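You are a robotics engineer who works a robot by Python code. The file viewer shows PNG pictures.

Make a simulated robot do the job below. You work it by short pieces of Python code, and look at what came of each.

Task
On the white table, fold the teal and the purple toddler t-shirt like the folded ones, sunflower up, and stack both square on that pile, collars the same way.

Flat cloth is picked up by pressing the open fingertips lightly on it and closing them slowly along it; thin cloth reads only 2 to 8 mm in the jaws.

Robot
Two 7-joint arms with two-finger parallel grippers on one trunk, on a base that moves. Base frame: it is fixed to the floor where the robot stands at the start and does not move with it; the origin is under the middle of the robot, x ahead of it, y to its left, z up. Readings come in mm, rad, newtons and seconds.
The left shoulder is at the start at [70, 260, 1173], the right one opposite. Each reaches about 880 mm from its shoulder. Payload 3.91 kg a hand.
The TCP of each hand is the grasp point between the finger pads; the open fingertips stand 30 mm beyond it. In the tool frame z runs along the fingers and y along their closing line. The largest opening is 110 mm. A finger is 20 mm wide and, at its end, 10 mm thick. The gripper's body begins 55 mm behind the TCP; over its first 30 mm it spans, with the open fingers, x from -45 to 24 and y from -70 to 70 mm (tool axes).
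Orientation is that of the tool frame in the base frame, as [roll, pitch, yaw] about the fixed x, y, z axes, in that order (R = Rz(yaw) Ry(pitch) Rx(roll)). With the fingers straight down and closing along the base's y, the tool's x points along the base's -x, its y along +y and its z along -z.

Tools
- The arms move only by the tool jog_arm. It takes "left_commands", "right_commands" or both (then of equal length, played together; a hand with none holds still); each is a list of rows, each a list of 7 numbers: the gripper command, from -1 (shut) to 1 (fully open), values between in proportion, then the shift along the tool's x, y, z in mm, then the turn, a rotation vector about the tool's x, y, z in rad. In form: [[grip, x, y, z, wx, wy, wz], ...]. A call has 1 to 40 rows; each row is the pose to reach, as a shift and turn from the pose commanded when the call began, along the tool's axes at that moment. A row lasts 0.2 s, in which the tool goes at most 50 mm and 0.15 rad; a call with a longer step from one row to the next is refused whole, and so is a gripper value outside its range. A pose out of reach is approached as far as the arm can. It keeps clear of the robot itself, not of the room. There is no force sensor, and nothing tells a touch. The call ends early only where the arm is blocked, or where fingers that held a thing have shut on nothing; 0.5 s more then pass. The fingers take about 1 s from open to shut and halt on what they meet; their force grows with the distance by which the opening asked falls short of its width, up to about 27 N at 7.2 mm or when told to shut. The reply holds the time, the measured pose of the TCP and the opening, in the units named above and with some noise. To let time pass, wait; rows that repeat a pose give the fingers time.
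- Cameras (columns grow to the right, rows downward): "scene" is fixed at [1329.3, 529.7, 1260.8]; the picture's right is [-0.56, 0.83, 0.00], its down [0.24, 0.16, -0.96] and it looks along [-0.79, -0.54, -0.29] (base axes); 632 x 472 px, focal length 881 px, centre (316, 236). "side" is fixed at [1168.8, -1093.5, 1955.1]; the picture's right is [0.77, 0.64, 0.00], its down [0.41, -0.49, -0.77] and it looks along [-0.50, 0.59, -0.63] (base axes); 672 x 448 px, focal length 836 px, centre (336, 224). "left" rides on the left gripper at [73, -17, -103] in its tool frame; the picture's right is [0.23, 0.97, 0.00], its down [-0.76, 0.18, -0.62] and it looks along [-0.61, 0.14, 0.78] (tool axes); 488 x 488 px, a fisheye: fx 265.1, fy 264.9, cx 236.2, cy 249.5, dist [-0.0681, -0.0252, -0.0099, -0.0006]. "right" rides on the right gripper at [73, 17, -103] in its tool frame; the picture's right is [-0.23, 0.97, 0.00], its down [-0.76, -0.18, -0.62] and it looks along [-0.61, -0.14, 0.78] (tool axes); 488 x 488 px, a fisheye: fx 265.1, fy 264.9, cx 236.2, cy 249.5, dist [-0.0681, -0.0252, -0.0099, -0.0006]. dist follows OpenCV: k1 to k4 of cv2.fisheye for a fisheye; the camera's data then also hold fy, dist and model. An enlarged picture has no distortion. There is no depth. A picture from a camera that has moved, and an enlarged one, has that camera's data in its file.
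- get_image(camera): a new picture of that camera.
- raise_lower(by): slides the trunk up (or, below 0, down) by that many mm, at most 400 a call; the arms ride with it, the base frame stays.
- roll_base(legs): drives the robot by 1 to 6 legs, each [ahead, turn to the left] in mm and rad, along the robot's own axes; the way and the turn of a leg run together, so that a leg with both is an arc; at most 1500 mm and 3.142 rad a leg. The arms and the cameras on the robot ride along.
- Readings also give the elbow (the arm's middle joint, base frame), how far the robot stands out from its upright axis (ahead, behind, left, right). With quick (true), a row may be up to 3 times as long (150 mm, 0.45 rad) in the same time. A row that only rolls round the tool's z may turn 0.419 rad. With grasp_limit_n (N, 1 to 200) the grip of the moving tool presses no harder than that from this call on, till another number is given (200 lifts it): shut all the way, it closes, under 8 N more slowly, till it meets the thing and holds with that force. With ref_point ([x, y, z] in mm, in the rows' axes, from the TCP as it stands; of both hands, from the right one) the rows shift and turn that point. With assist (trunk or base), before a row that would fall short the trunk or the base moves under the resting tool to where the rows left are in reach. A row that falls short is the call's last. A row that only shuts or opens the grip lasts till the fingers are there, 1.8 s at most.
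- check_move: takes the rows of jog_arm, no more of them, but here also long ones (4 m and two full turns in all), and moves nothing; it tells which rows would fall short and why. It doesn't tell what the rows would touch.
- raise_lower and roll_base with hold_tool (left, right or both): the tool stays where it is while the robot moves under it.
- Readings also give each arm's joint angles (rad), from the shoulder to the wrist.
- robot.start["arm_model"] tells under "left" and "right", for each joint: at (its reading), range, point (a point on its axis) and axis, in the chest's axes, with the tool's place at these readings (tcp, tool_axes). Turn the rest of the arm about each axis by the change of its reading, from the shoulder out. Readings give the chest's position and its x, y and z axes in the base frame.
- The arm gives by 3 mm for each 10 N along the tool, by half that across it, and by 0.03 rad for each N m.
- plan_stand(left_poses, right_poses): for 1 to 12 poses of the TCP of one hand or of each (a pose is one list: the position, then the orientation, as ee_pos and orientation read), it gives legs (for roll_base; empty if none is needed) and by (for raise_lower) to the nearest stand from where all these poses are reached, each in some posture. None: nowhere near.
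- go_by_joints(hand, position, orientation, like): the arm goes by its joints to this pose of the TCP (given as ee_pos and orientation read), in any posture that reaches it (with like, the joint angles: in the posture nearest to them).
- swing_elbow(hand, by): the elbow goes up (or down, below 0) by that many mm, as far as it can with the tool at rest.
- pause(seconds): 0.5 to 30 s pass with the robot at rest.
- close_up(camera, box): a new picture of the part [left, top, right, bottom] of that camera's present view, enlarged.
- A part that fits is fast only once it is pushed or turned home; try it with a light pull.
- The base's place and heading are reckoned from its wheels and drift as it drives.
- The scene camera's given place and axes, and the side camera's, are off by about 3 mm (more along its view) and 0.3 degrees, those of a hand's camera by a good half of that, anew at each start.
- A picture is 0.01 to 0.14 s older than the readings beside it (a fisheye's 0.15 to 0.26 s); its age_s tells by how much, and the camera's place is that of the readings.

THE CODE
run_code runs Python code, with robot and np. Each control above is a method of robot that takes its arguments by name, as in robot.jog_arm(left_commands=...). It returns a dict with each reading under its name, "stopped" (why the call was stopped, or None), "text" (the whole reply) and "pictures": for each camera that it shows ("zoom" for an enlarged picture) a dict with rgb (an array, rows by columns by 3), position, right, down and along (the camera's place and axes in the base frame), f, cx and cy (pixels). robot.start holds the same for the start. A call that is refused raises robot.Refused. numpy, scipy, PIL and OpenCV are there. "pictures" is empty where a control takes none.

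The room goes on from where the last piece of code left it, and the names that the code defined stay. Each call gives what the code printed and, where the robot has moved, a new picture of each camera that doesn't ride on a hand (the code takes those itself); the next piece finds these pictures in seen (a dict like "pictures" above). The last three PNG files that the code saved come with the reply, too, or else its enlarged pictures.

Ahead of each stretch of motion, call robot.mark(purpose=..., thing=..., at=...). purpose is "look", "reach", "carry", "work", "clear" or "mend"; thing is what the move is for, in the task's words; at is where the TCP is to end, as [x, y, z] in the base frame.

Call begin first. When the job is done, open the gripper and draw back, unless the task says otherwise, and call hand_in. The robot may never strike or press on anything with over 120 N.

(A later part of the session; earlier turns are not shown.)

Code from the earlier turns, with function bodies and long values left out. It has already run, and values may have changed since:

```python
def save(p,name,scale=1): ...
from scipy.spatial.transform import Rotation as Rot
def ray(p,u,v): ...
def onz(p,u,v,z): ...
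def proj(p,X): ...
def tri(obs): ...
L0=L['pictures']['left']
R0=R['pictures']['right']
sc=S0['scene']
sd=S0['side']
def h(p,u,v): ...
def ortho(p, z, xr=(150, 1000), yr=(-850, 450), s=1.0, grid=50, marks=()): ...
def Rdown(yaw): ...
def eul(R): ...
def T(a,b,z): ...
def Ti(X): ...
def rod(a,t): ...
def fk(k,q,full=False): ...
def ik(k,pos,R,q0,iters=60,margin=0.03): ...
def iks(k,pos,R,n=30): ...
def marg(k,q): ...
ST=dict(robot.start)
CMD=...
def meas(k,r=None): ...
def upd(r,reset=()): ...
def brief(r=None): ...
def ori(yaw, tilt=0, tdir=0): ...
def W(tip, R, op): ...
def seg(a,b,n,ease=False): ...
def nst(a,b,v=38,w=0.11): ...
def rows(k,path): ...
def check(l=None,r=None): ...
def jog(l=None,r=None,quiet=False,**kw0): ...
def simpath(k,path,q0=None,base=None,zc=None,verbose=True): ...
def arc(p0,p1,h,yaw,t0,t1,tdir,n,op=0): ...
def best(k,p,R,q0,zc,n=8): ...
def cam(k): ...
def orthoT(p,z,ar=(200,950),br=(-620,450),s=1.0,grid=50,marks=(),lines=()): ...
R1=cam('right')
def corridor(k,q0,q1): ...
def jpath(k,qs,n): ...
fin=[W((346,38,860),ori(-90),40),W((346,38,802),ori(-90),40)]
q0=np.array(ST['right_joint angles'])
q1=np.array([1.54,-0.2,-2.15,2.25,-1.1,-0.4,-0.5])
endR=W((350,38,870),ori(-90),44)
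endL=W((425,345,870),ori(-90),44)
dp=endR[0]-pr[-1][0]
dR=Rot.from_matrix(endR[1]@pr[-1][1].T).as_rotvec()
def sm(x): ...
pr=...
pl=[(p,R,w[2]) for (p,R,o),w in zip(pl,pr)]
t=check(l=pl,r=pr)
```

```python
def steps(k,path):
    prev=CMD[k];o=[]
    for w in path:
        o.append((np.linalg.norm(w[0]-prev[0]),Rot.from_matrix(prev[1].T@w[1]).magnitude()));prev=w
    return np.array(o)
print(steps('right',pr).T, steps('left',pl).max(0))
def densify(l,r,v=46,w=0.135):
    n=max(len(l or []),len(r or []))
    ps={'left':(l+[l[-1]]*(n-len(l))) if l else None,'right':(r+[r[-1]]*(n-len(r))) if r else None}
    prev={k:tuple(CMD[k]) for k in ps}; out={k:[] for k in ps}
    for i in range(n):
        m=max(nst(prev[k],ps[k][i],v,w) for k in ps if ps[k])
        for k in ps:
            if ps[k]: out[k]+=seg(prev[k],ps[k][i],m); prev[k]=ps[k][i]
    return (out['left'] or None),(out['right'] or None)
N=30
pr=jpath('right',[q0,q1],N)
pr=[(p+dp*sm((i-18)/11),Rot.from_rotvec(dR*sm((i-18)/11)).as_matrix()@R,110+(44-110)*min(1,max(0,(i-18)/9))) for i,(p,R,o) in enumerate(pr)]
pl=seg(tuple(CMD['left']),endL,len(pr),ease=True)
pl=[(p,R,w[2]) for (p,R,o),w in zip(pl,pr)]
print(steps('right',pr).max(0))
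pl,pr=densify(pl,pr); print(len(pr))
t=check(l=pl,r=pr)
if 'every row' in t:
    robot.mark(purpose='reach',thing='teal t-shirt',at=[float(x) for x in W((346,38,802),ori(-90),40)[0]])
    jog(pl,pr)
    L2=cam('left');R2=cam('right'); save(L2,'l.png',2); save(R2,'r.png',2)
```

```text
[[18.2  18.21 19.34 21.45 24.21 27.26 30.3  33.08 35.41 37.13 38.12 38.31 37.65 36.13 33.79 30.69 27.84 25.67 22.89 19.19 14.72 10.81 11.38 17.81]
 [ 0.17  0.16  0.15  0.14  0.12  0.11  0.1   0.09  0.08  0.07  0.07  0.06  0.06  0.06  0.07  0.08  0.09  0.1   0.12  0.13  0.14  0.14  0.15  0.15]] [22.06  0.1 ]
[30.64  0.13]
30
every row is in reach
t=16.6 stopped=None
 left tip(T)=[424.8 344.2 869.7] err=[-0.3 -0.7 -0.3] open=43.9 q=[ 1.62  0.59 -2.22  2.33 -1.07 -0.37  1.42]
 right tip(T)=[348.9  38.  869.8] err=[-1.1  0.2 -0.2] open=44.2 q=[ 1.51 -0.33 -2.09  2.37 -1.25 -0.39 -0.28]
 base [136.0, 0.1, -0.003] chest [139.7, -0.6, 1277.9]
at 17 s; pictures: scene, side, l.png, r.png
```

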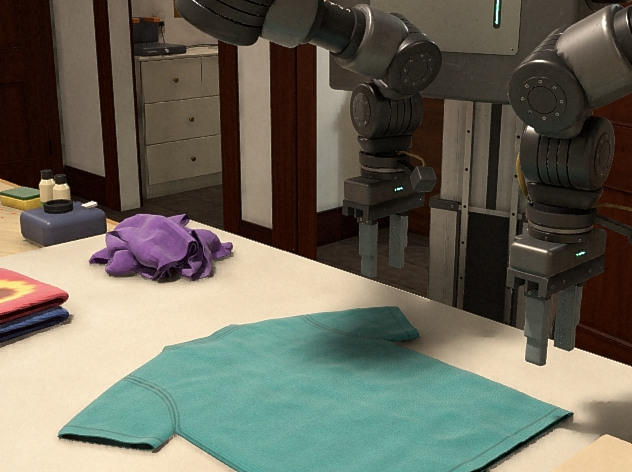

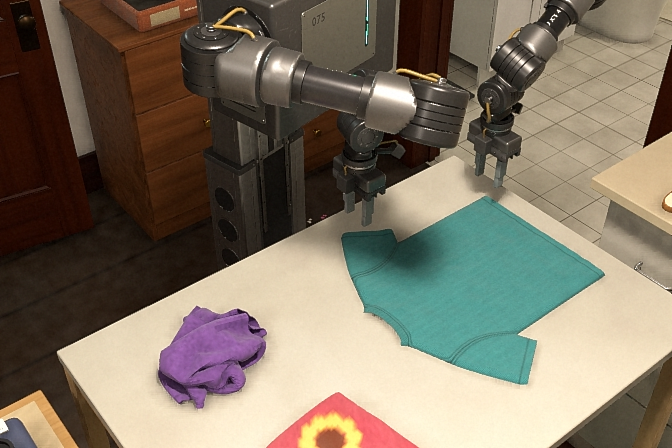

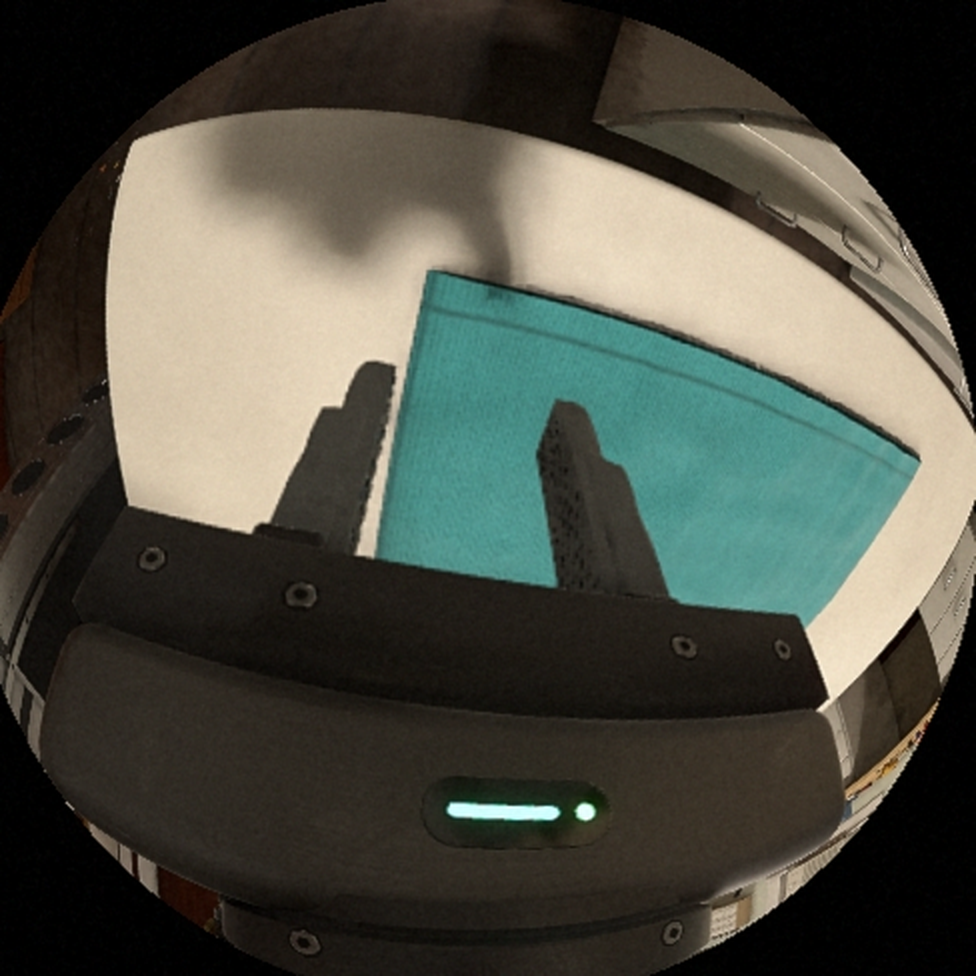

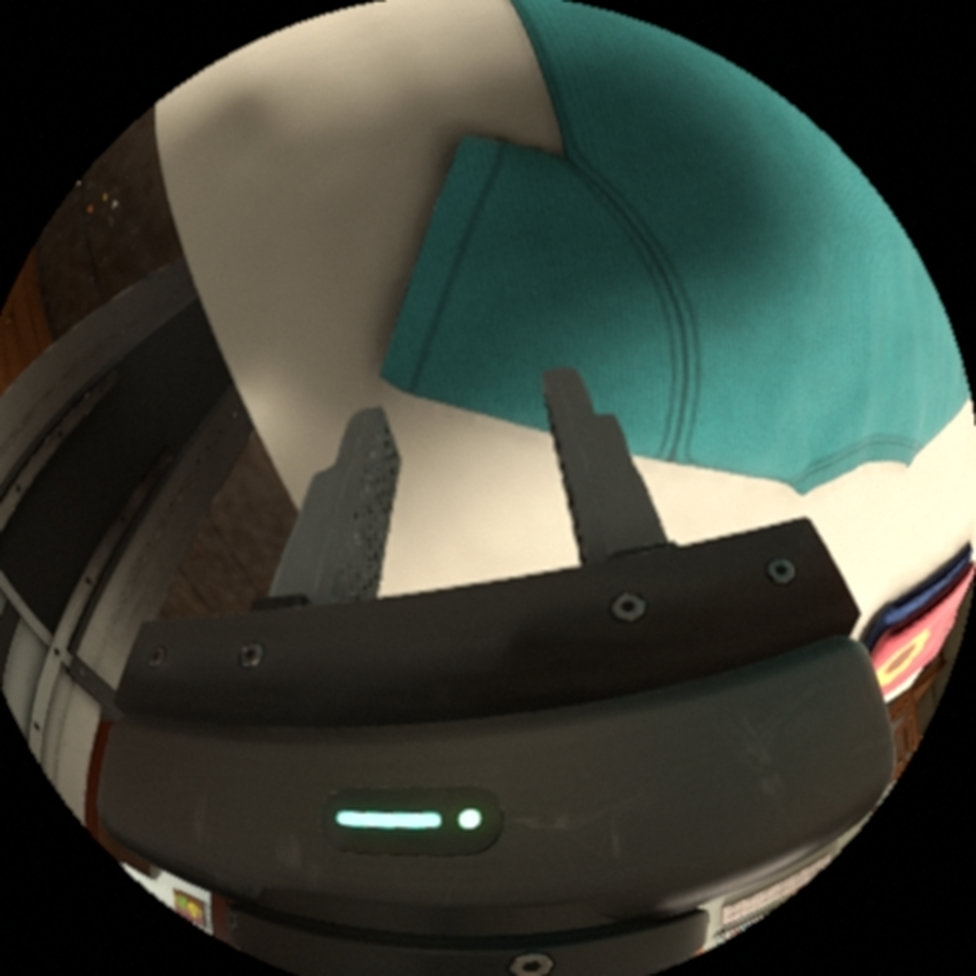

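```python
for n,o in {'hem near':[h(L2,428,269),h(L0,650,130)],'hem far':[h(L2,921,461),h(L0,465,447)],
 'cuff top':[h(R2,382,376),h(R0,752,117),h(R1,672,34)],'cuff bot':[h(R2,464,135),h(R0,826,192),h(R1,747,85)],
 'neck near':[h(R2,803,493),h(R0,641,289),h(R1,586,140)],
 'table corner':[h(L2,133,140),h(sd,911,311)]}.items():
    X,e=tri(o); print(n,Ti(X).round(1),e)
# table edge height from L2 against L0
for z in (796,800,804,808):
    print(z,'left edge b:',Ti(onz(*h(L2,340,108),z))[1].round(1),Ti(onz(*h(L2,600,160),z))[1].round(1),Ti(onz(*h(L0,762,86),z))[1].round(1),Ti(onz(*h(L0,645,287),z))[1].round(1),Ti(onz(*h(L0,465,567),z))[1].round(1),
      'near edge a:',Ti(onz(*h(L2,106,320),z))[0].round(1),Ti(onz(*h(R2,190,265),z))[0].round(1),Ti(onz(*h(R0,500,13),z))[0].round(1))
orthoT(L2,807,(350,780),(230,440),2.5,grid=25).save('o1.png'); orthoT(R2,807,(260,660),(-110,190),2.5,grid=25).save('o2.png')
```

```text
hem near [400.8 366.7 800.1] [1.2, 1.2]
hem far [732.4 366.1 805.6] [2.1, 2.1]
cuff top [309.3  27.2 799.8] [2.6, 1.7, 1.1]
cuff bot [365.3 120.1 800.2] [0.4, 0.8, 0.8]
neck near [515.1 -84.6 802.6] [1.3, 0.4, 1.6]
table corner [237.7 431.6 800.3] [3.6, 3.6]
796 left edge b: 432.7 430.7 432.0 432.1 432.3 near edge a: 238.8 236.7 236.6
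800 left edge b: 432.4 430.5 430.3 430.4 430.6 near edge a: 242.0 239.2 238.2
804 left edge b: 432.1 430.2 428.6 428.7 428.9 near edge a: 245.3 241.7 239.7
808 left edge b: 431.8 430.0 427.0 427.0 427.3 near edge a: 248.6 244.2 241.2
at 17 s; pictures: o1.png, o2.png
```

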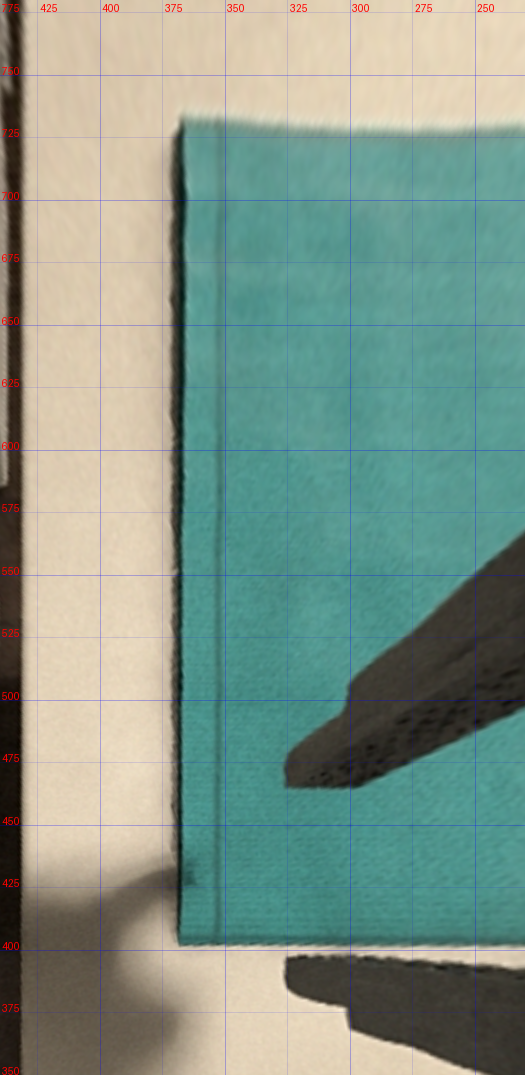

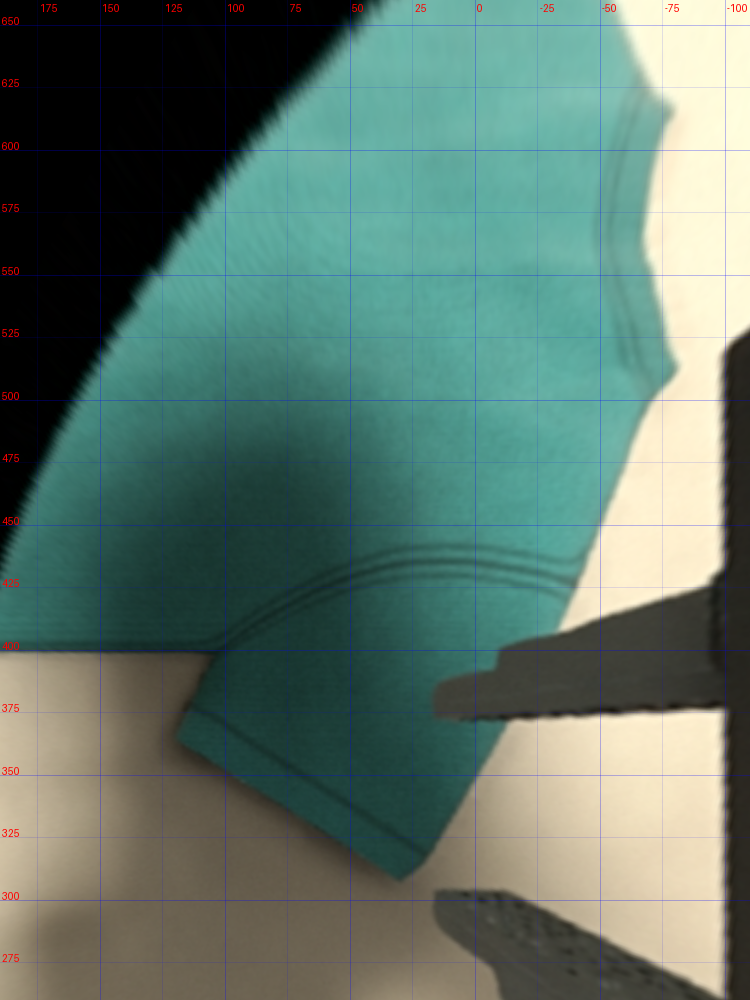

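```python
def cur(k): return tuple(CMD[k])
def tipT(k): return Ti(CMD[k][0]+30*CMD[k][1][:,2])
a=W((423,348,815),ori(-90),38); b=W((423,348,797),ori(-90),38)
pl=seg(cur('left'),a,3)+seg(a,b,3)
a=W((350,39,815),ori(-90),44); b=W((350,39,797),ori(-90),44)
pr=seg(cur('right'),a,3)+seg(a,b,3)
jog(pl,pr)
def zoomat(c,X,half=60):
    p=seen[c] if c in ('scene','side') else cam(c)
    u,v=proj(p,X); H,Wd=p['rgb'].shape[:2]; hw=half; hh=half*H/Wd
    u=min(max(u,hw),Wd-hw); v=min(max(v,hh),H-hh)
    return robot.close_up(camera=c,box=[int(u-hw),int(v-hh),int(u+hw),int(v+hh)])['pictures']['zoom']
zoomat('scene',T(423,348,815)); zoomat('scene',T(350,39,815),50)
```

```text
t=18.1 stopped=None
 left tip(T)=[423.1 347.6 801.7] err=[-0.2 -0.4  4.7] open=36.9 q=[ 1.42  0.61 -2.2   2.17 -1.01 -0.49  1.25]
 right tip(T)=[349.   39.2 802.2] err=[-0.9  0.3  5.2] open=44.1 q=[ 1.33 -0.28 -2.22  2.19 -1.21 -0.52 -0.49]
 base [136.0, 0.1, -0.003] chest [137.7, -0.9, 1278.8]
at 18 s; pictures: scene, side, 061_zoom.png, 062_zoom.png
```

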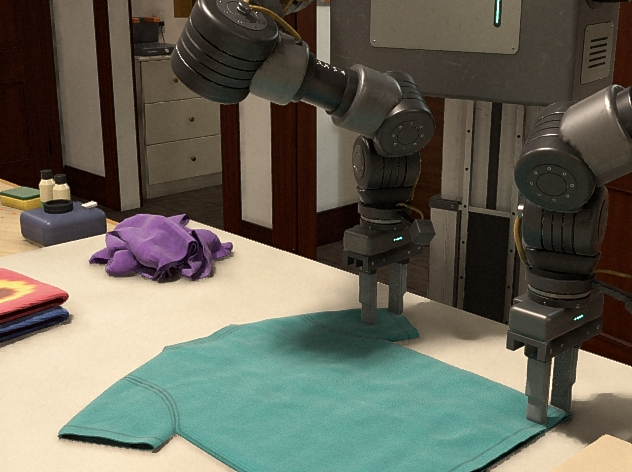

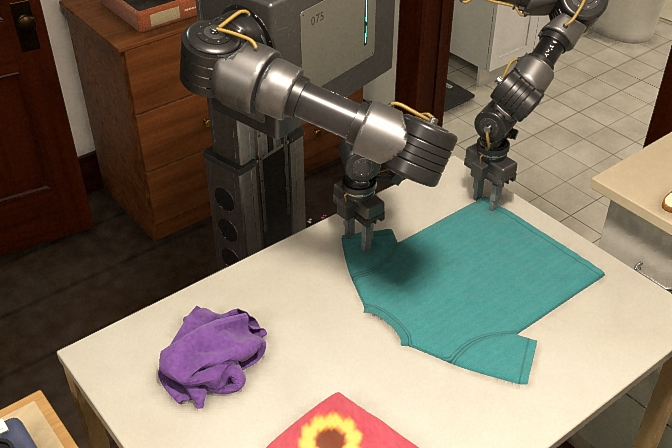

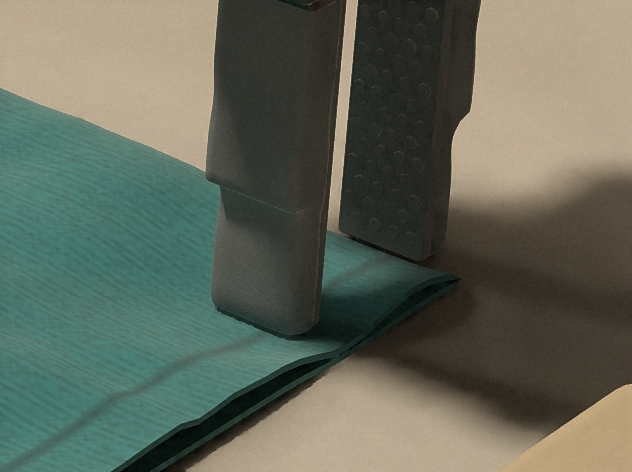

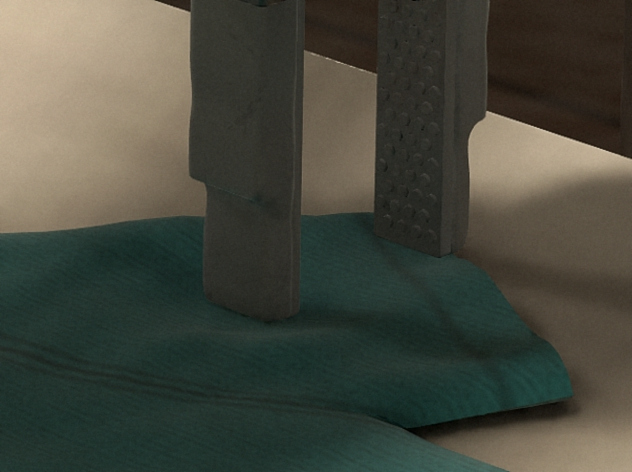

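```python
def closing(k,dvec,z=None,n=6,frac=1.0):
    # close with the finger on side dvec (table frame, unit) standing still
    t0=tipT(k);R=CMD[k][1];op=CMD[k][2];out=[]
    for i in range(1,n+1):
        s=i/n; t=t0+np.array([dvec[0],dvec[1],0])*(op-4)/2*s*frac
        if z is not None: t[2]=z
        out.append(W(t,R,op*(1-s)))
    return out+[out[-1]]
jog(closing('left',(1,0),799.5,5),closing('right',(1,0),799.5,5))
zoomat('scene',T(435,348,815)); zoomat('scene',T(365,39,815),50)
```

```text
t=19.9 stopped=None
 left tip(T)=[437.6 347.3 801.9] err=[-2.3 -0.2  2.4] open=4.8 q=[ 1.44  0.6  -2.18  2.12 -1.01 -0.43  1.22]
 right tip(T)=[367.5  39.6 802.4] err=[-2.2  1.   2.9] open=3.4 q=[ 1.35 -0.22 -2.21  2.17 -1.18 -0.5  -0.58]
 base [135.9, 0.1, -0.003] chest [137.9, -0.9, 1278.1]
at 20 s; pictures: scene, side, 065_zoom.png, 066_zoom.png
```

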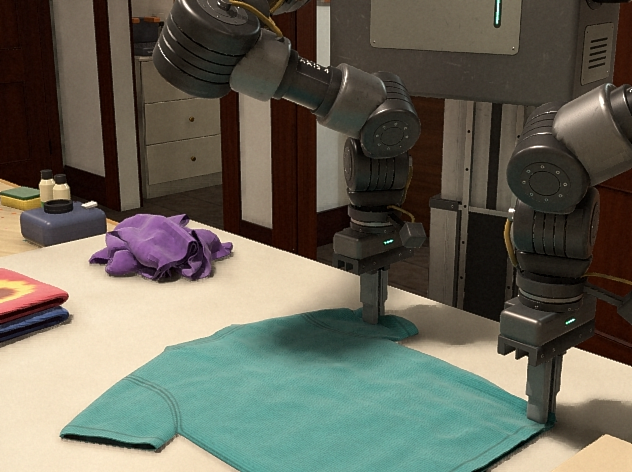

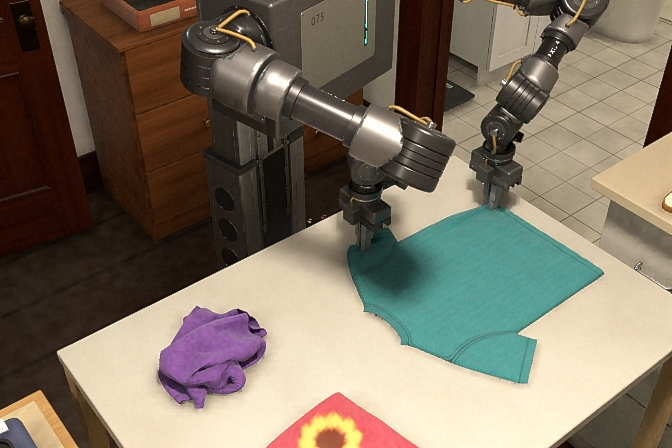

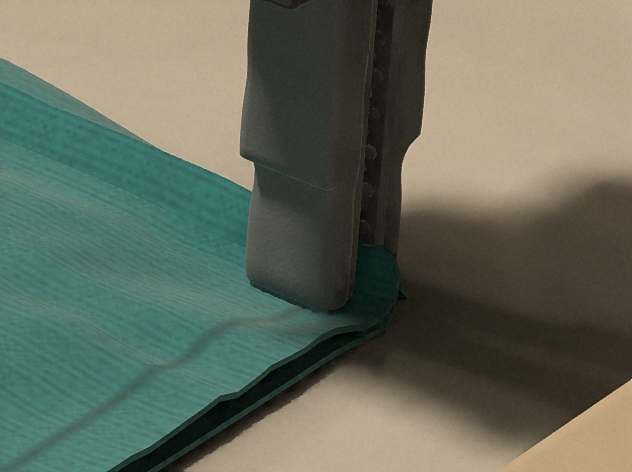

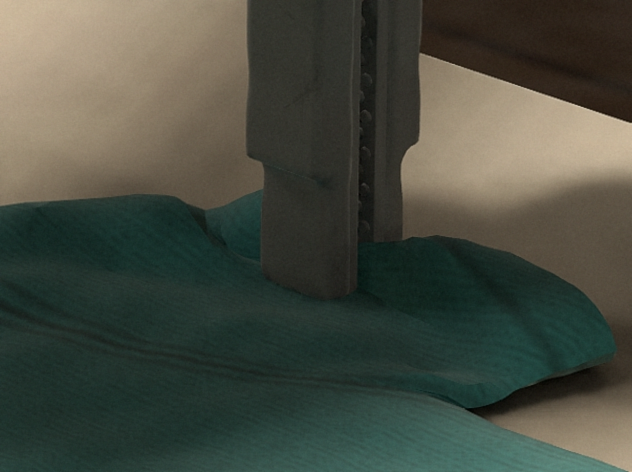

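```python
def foldarc(k,p1,hgt,yaw,t1,tdir,n,t0=0):
    p0=tipT(k).copy(); p0[2]=max(p0[2],802); p1=np.array(p1,float); out=[]
    for i in range(1,n+1):
        s=i/n; ph=np.pi*s; c=0.55*(0.5-0.5*np.cos(ph))+0.45*s
        p=p0+(p1-p0)*c; p[2]+=hgt*np.sin(ph)
        out.append(W(p,ori(yaw,t0+(t1-t0)*sm(s),tdir),0))
    return out
pl=foldarc('left',(508,348,815),26,-90,35,180,14); pr=foldarc('right',(577,39,815),80,-90,35,180,14)
if 'every row' in check(pl,pr):
    robot.mark(purpose='work',thing='teal t-shirt',at=[float(x) for x in pr[-1][0]])
    res=jog(pl,pr)
    sdp=cam('side'); orthoT(sdp,808,(260,860),(-150,430),1.6).save('o1.png')
    save(cam('left'),'l.png',1.6); save(cam('right'),'r.png',1.6)
```

```text
every row is in reach
t=24.0 stopped=None
 left tip(T)=[508.1 347.2 814.7] err=[-0.2 -0.7 -0.2] open=4.6 q=[ 1.47  0.21 -2.27  1.25 -1.27  0.57  0.78]
 right tip(T)=[576.8  39.4 814.1] err=[-0.2  0.4 -0.9] open=3.3 q=[ 1.44  0.05 -2.22  1.19 -1.02  0.71 -1.75]
 base [136.0, 0.1, -0.003] chest [139.6, -0.4, 1274.3]
at 24 s; pictures: scene, side, o1.png, l.png, r.png
```

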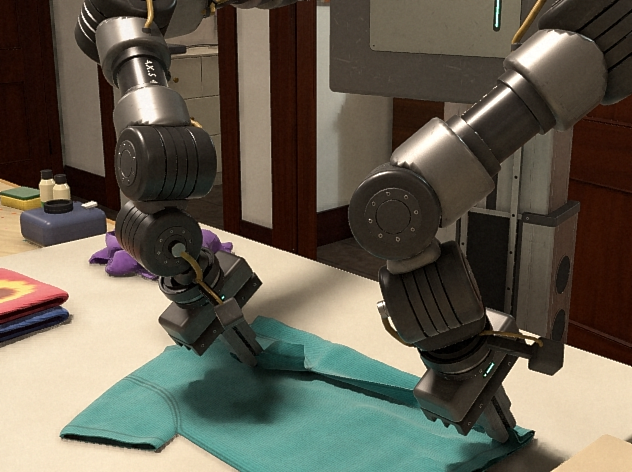

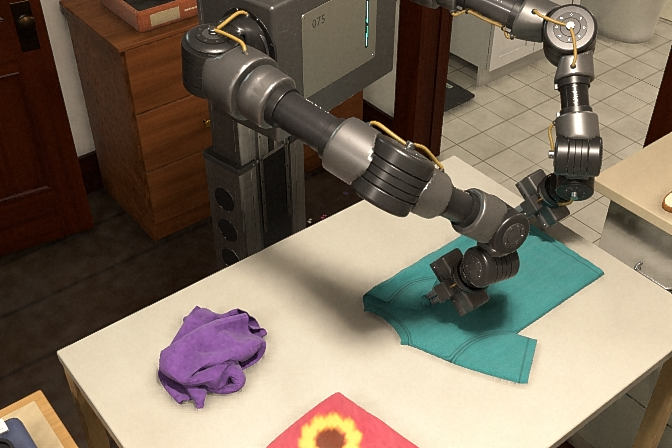

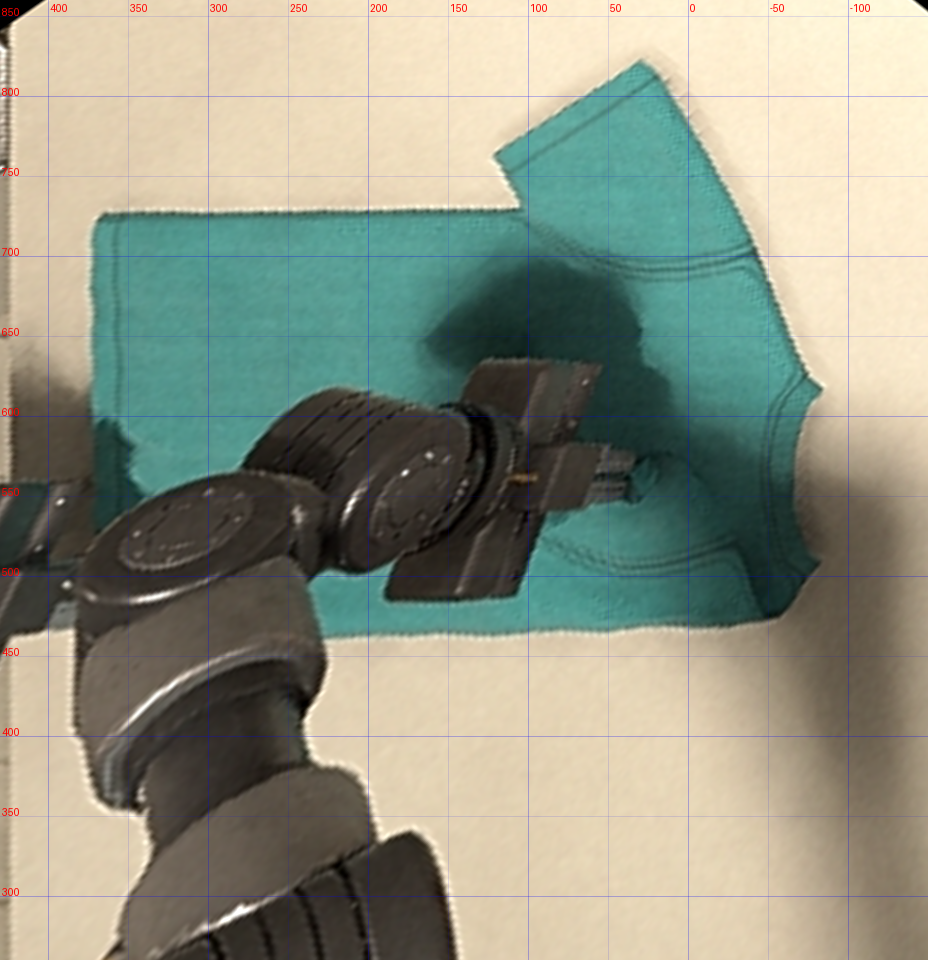

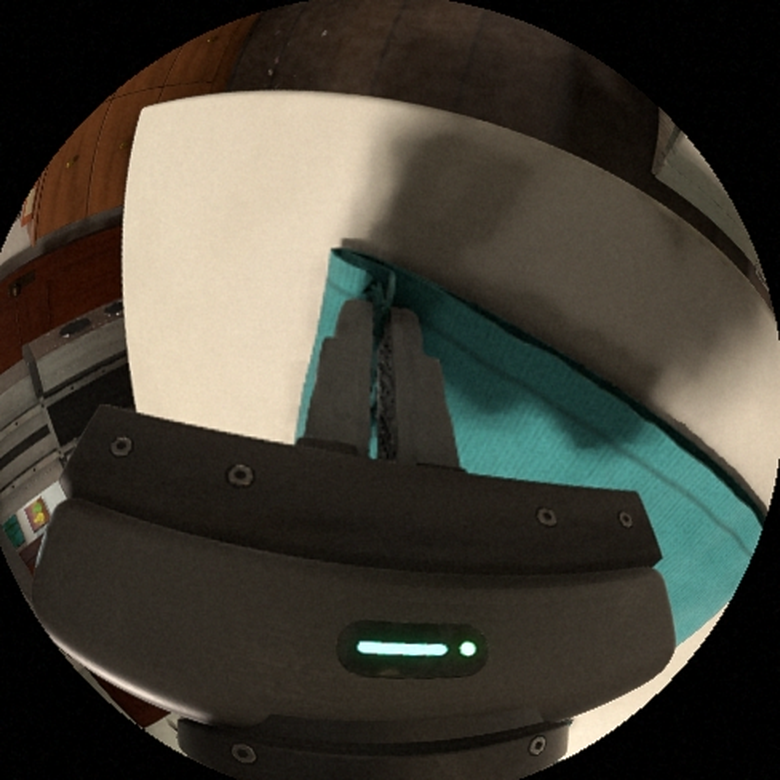

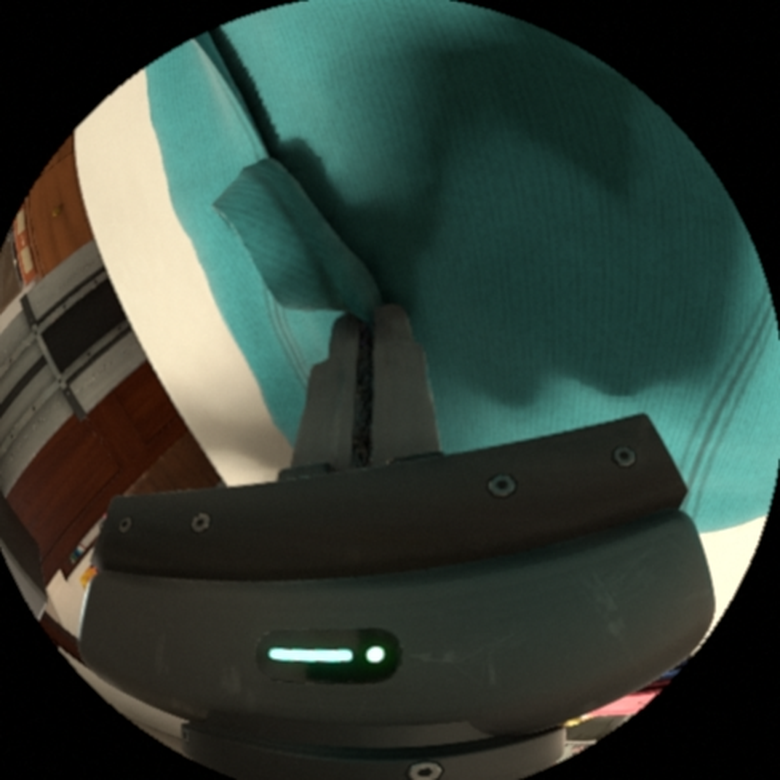

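```python
L3=cam('left');R3=cam('right')
orthoT(L3,806,(420,780),(230,440),2.5,grid=25).save('o1.png'); orthoT(R3,806,(420,780),(-110,260),2.5,grid=25).save('o2.png')
z=robot.close_up(camera='scene',box=[220,290,420,440])['pictures']['zoom']; save(z,'z.png',1.5)
```

```text
at 24 s; pictures: o1.png, o2.png, z.png
```

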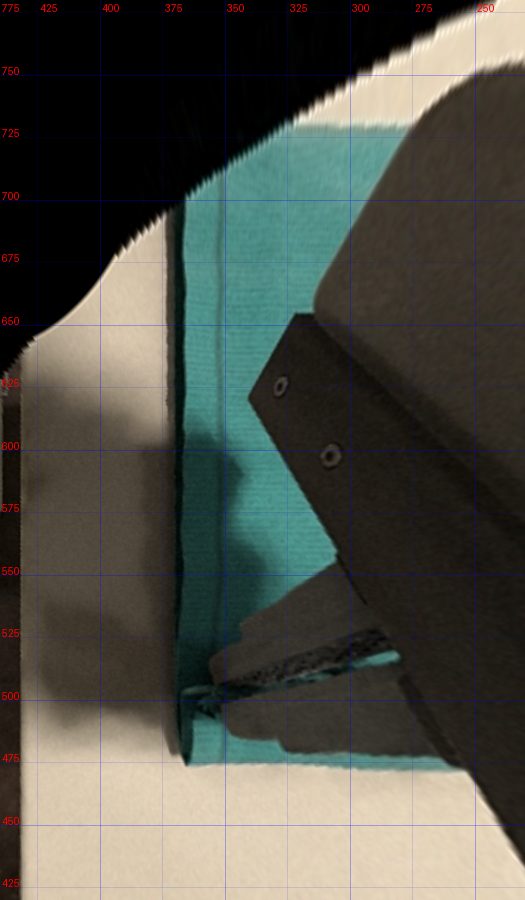

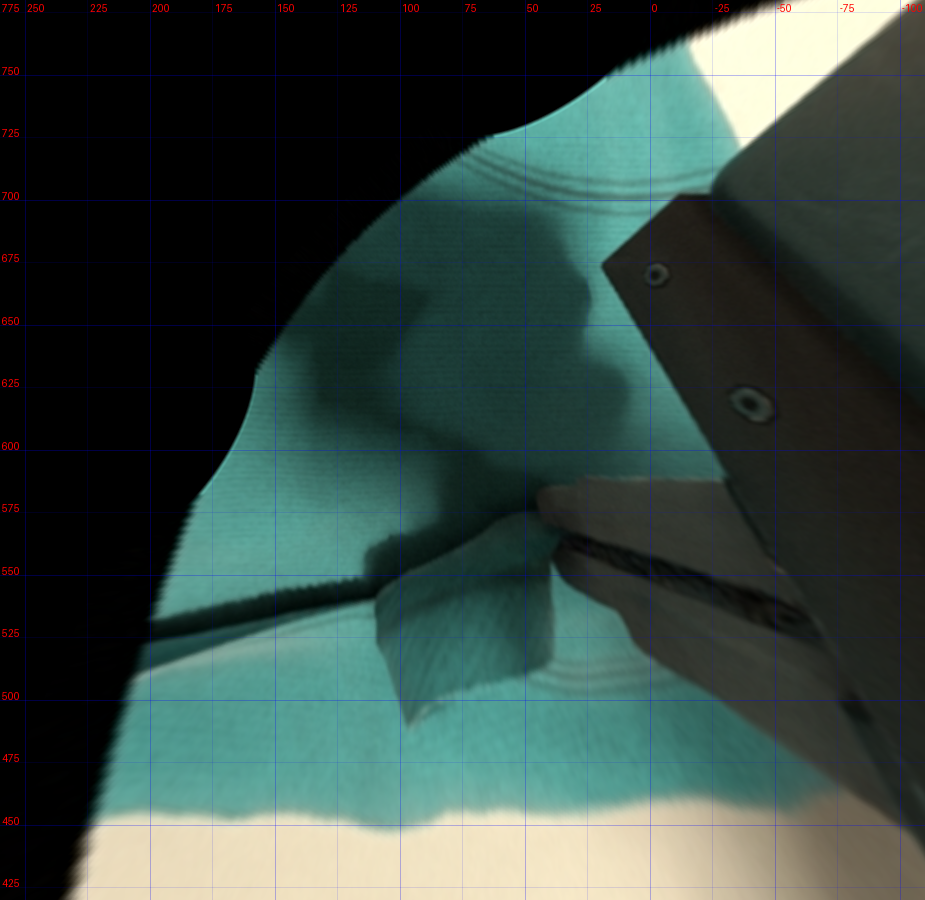

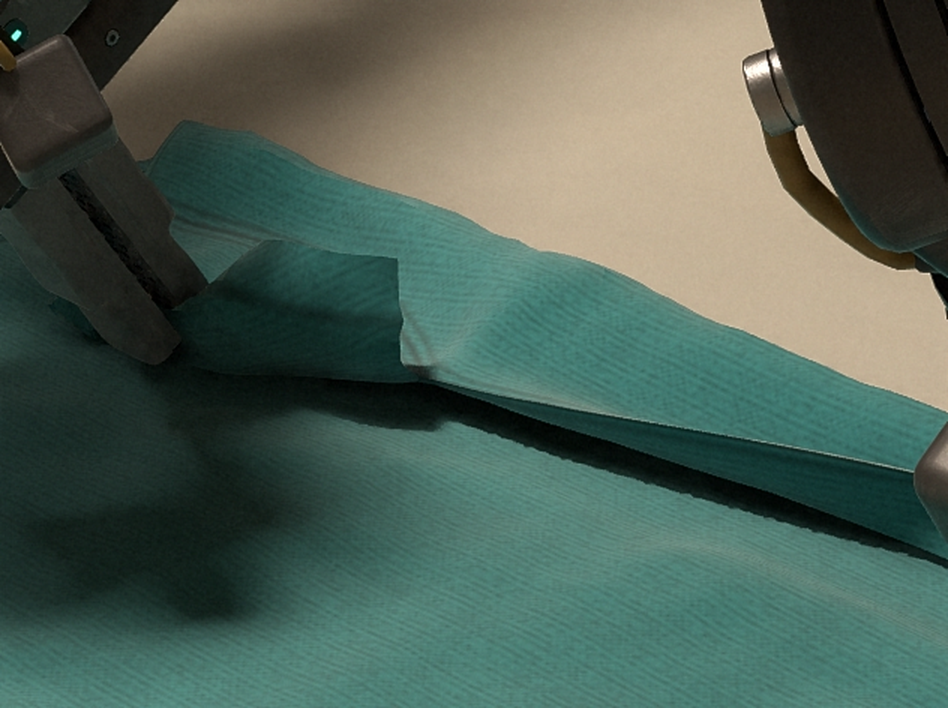

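```python
def release(k,d,adv=5,op=30,up=55,away=35):
    t0=tipT(k);R=CMD[k][1];d=np.array([d[0],d[1],0.]);u=np.array([0,0,1.])
    a=W(t0+d*adv,R,0); b=W(t0+d*(adv+10)+u*8,R,op); c=W(t0+d*(adv+10+away)+u*(8+up),R,op)
    return [a]+seg(a,b,3)+[b]+seg(b,c,4)
pl=release('left',(1,0),4); pr=release('right',(1,0),7)
pl+=seg(pl[-1],W((706,348,875),ori(-90),38),8,True); pr+=seg(pr[-1],W((781,41,875),ori(-90),44),8,True)
pl,pr=densify(pl,pr)
if 'every row' in check(pl,pr):
    robot.mark(purpose='clear',thing='teal t-shirt',at=[float(x) for x in pr[8][0]])
    jog(pl[:9],pr[:9],quiet=True)
    robot.mark(purpose='reach',thing='teal t-shirt',at=[float(x) for x in pr[-1][0]])
    jog(pl[9:],pr[9:])
    L3=cam('left');R3=cam('right')
    orthoT(L3,804,(420,800),(200,440),2.5,grid=25).save('o1.png'); orthoT(R3,804,(420,850),(-110,260),2.3,grid=25).save('o2.png')
```

```text
every row is in reach
t=28.5 stopped=None
 left tip(T)=[705.9 348.8 875. ] err=[0.1 0.8 0. ] open=36.8 q=[ 1.6   0.22 -2.17  1.14 -1.04  0.26  0.78]
 right tip(T)=[780.9  41.6 874.4] err=[ 0.1  0.7 -0.6] open=42.4 q=[ 1.61  0.01 -2.27  0.99 -0.98  0.39 -1.84]
 base [136.0, 0.1, -0.003] chest [139.7, -0.1, 1281.3]
at 29 s; pictures: scene, side, o1.png, o2.png
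```

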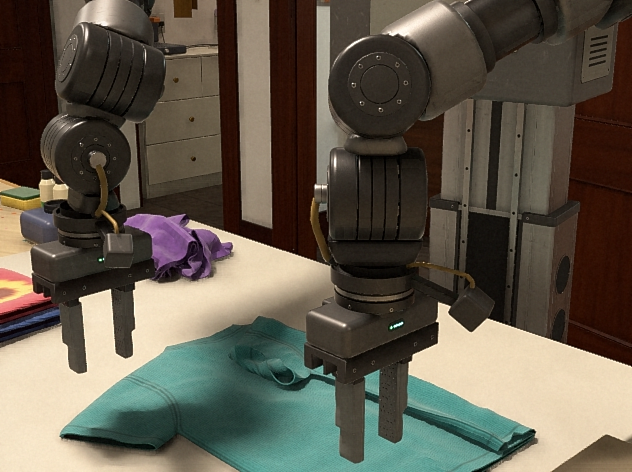

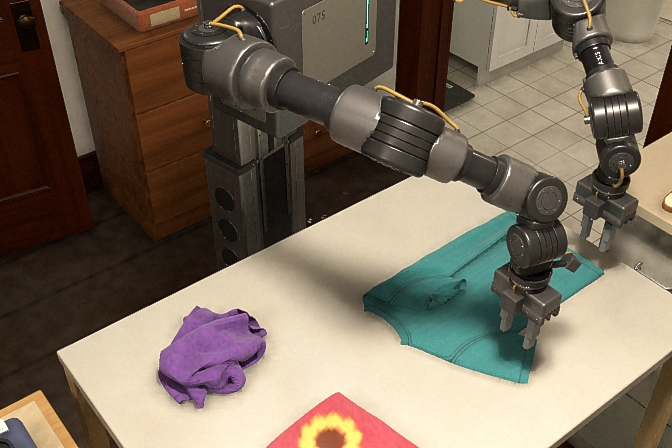

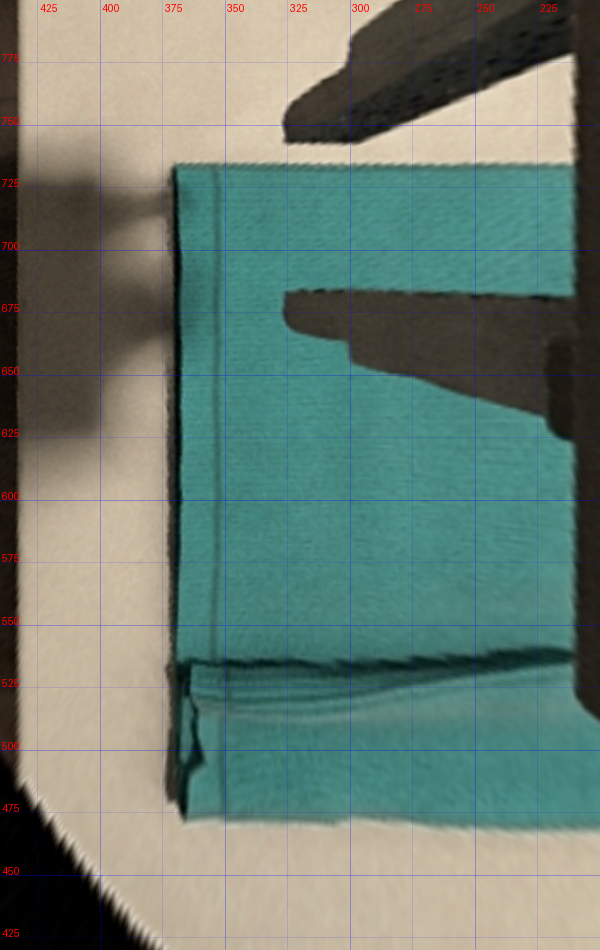

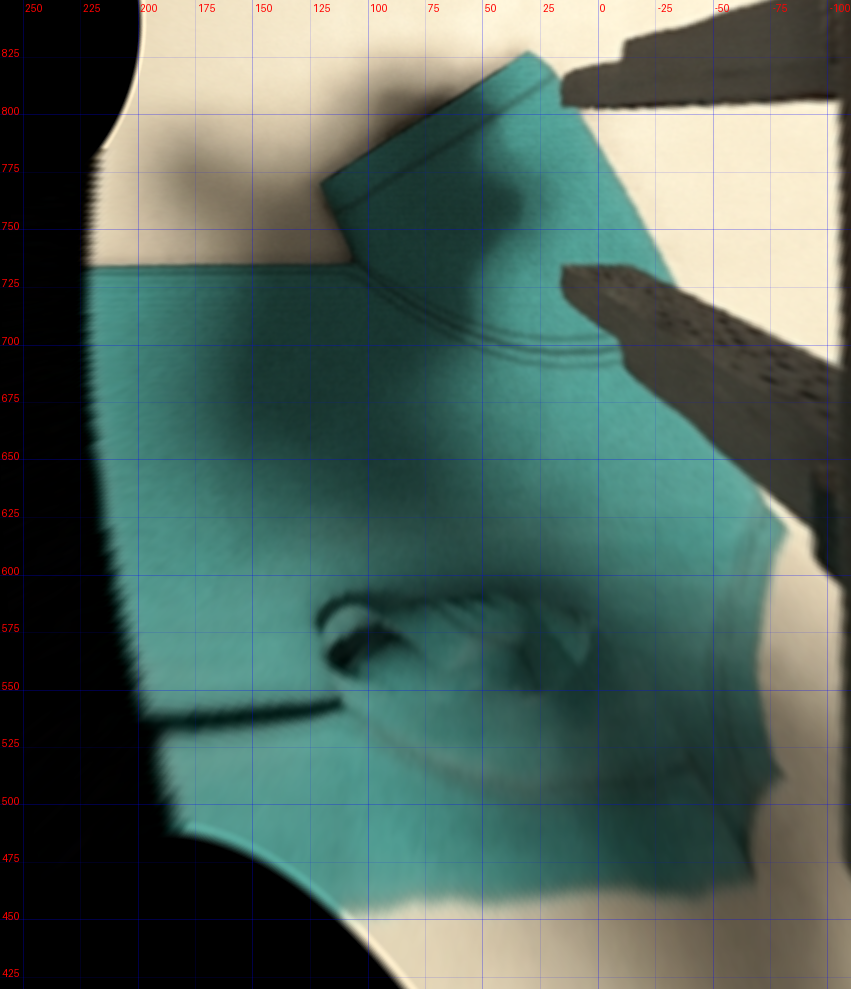

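```python
z=robot.close_up(camera='scene',box=[210,305,350,410])['pictures']['zoom']; save(z,'z1.png',1.5)
z=robot.close_up(camera='side',box=[385,245,495,325])['pictures']['zoom']; save(z,'z2.png',1.5)
z=robot.close_up(camera='scene',box=[400,365,545,470])['pictures']['zoom']; save(z,'z3.png',1.5)
```

```text
at 29 s; pictures: z1.png, z2.png, z3.png
```

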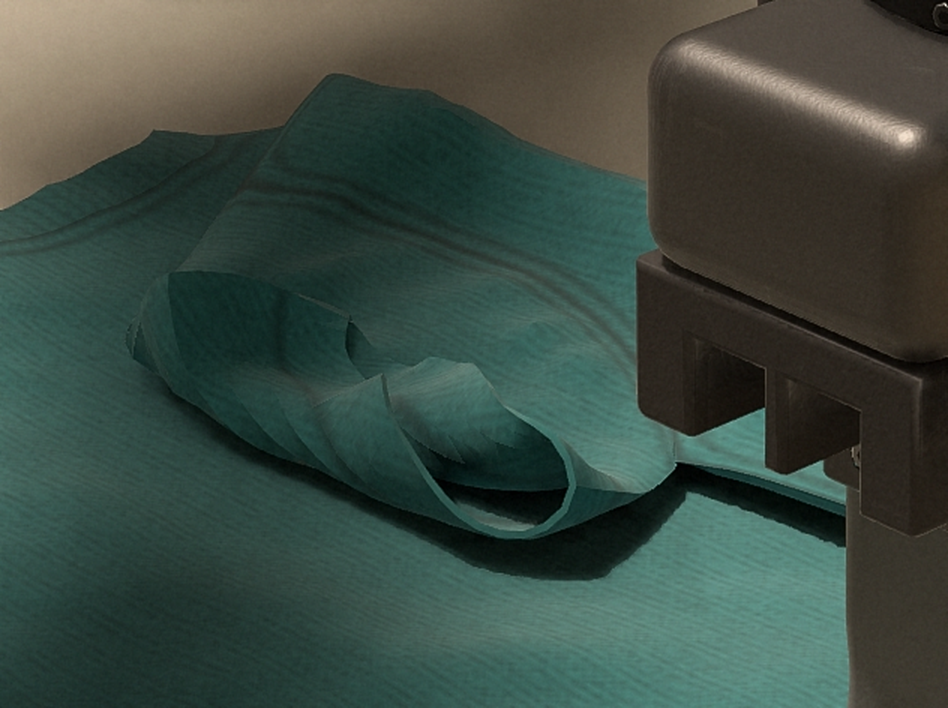

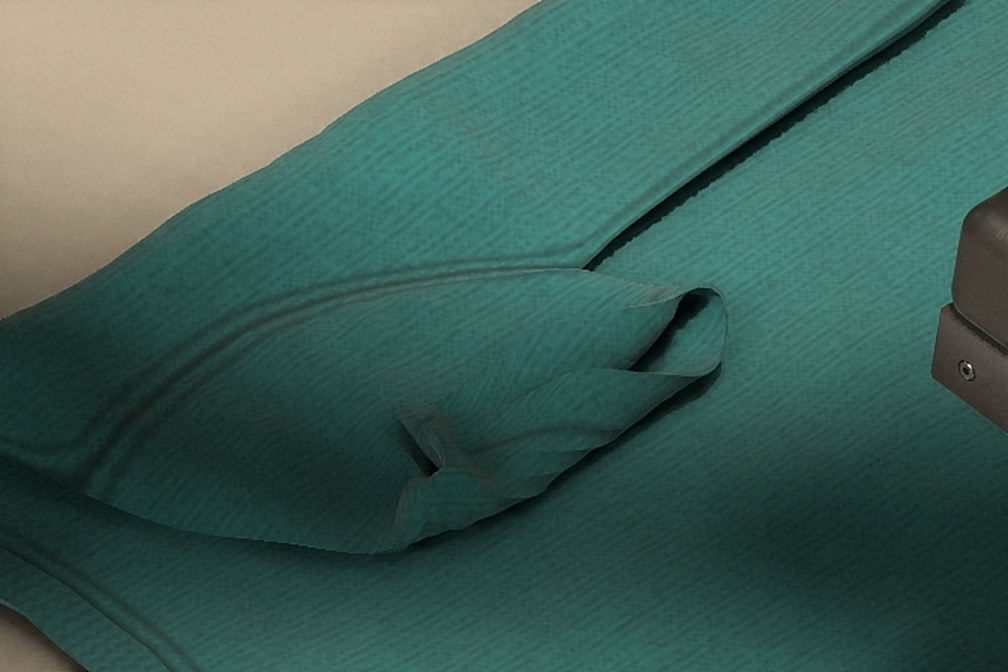

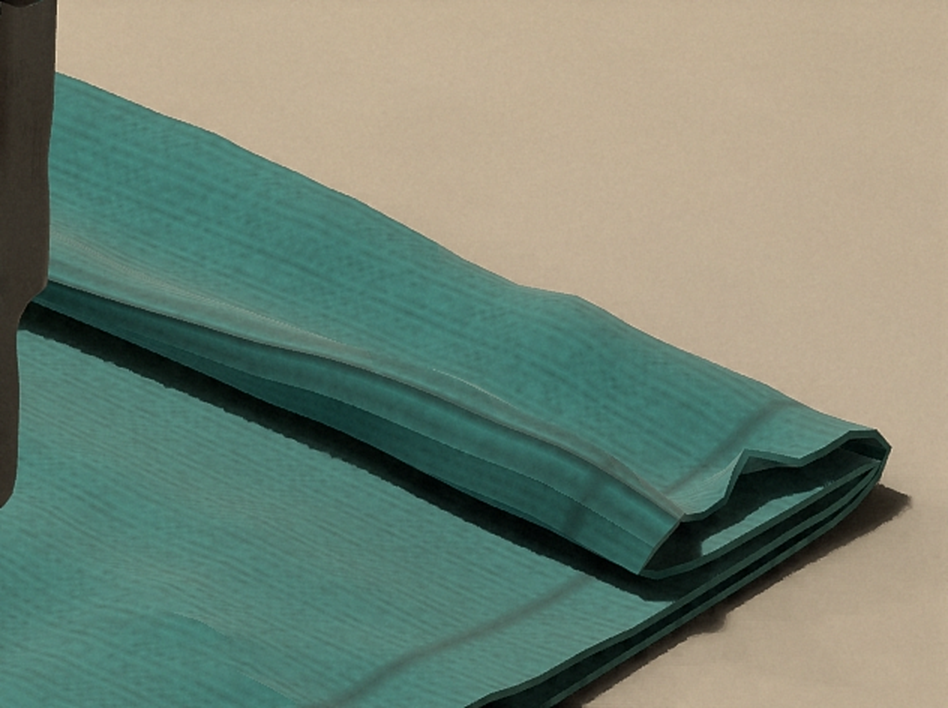

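```python
za=robot.close_up(camera='scene',box=[210,305,350,410])['pictures']['zoom']
zb=robot.close_up(camera='side',box=[385,245,495,325])['pictures']['zoom']
def hh(p,u,v,s=1.5): return (p,u/s,v/s)
for n,o in {'tip':[hh(za,350,317),hh(zb,400,408)],'cuffbot':[hh(za,385,375),hh(zb,637,370)],'armpit':[hh(za,677,462),hh(zb,585,269)],'shoulder':[hh(za,243,197),hh(zb,85,492)],'curl top':[hh(za,170,272),hh(zb,405,487)]}.items():
    X,e=tri(o); print(n,Ti(X).round(0),e)
save(cam('right'),'r.png',2)
```

```text
tip [559.  37. 820.] [0.5, 0.5]
cuffbot [590.  81. 832.] [1.3, 1.3]
armpit [546. 110. 813.] [0.7, 0.7]
shoulder [528. -32. 812.] [0.4, 0.4]
curl top [583.  15. 828.] [0.6, 0.6]
at 29 s; pictures: r.png
```

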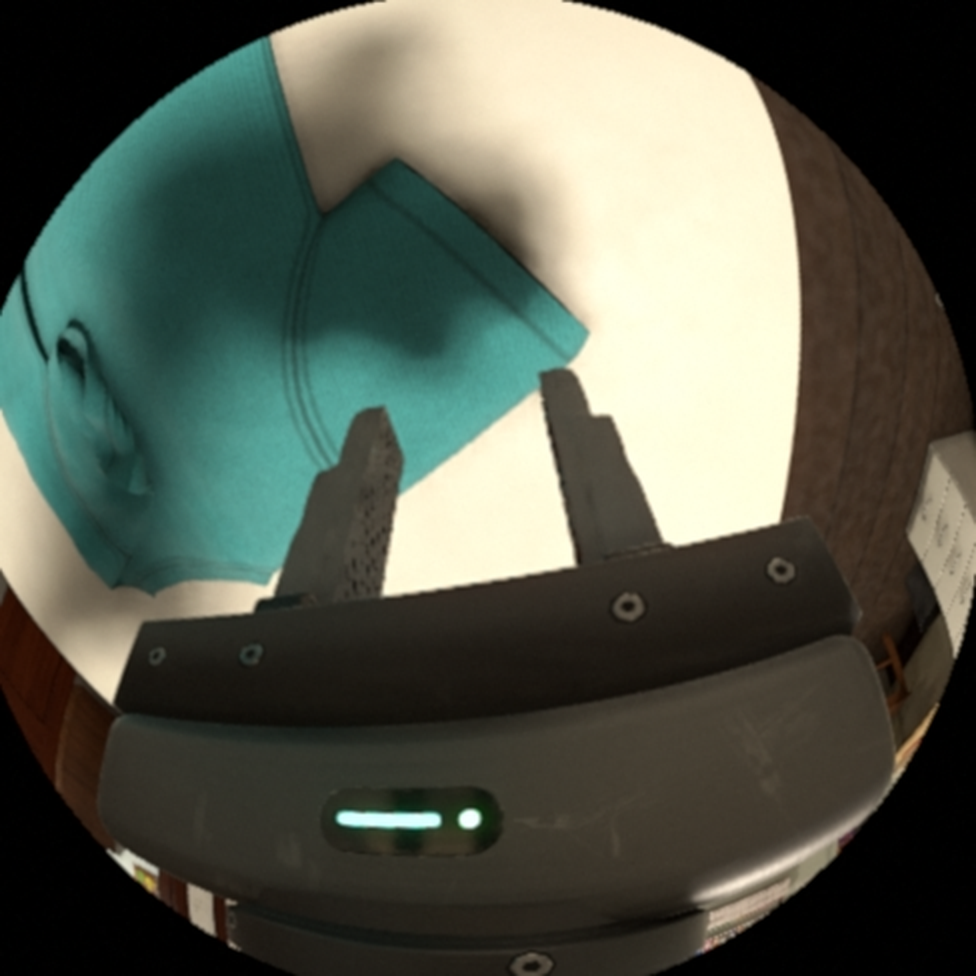

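```python
a=W((560,42,855),ori(-90),0); b=W((534,42,830),ori(-90),0); c=W((536,42,811),ori(-90),0); d=W((650,38,810),ori(-90),0); e=W((700,35,850),ori(-90),20); f=W((800,33,850),ori(-90),37)
pr=seg(cur('right'),a,6)+seg(a,b,2)+seg(b,c,2)+seg(c,d,9)+seg(d,e,3)+seg(e,f,4)
_,pr=densify(None,pr)
if 'every row' in check(r=pr):
    robot.mark(purpose='mend',thing='teal t-shirt',at=[float(x) for x in d[0]])
    jog(r=pr)
    z=robot.close_up(camera='scene',box=[160,305,350,440])['pictures']['zoom']; save(z,'z1.png',1.5)
    z=robot.close_up(camera='side',box=[360,235,510,345])['pictures']['zoom']; save(z,'z2.png',1.5)
```

```text
every row is in reach
t=34.4 stopped=None
 left tip(T)=[706.  347.9 875.4] err=[-0.  -0.1  0.4] open=36.8 q=[ 1.61  0.22 -2.17  1.14 -1.04  0.27  0.78]
 right tip(T)=[799.6  32.8 849.5] err=[-0.3 -0.2 -0.5] open=36.4 q=[ 1.52 -0.02 -2.23  0.78 -1.03  0.41 -2.  ]
 base [136.0, 0.1, -0.003] chest [139.1, -0.8, 1277.8]
at 34 s; pictures: scene, side, z1.png, z2.png
```

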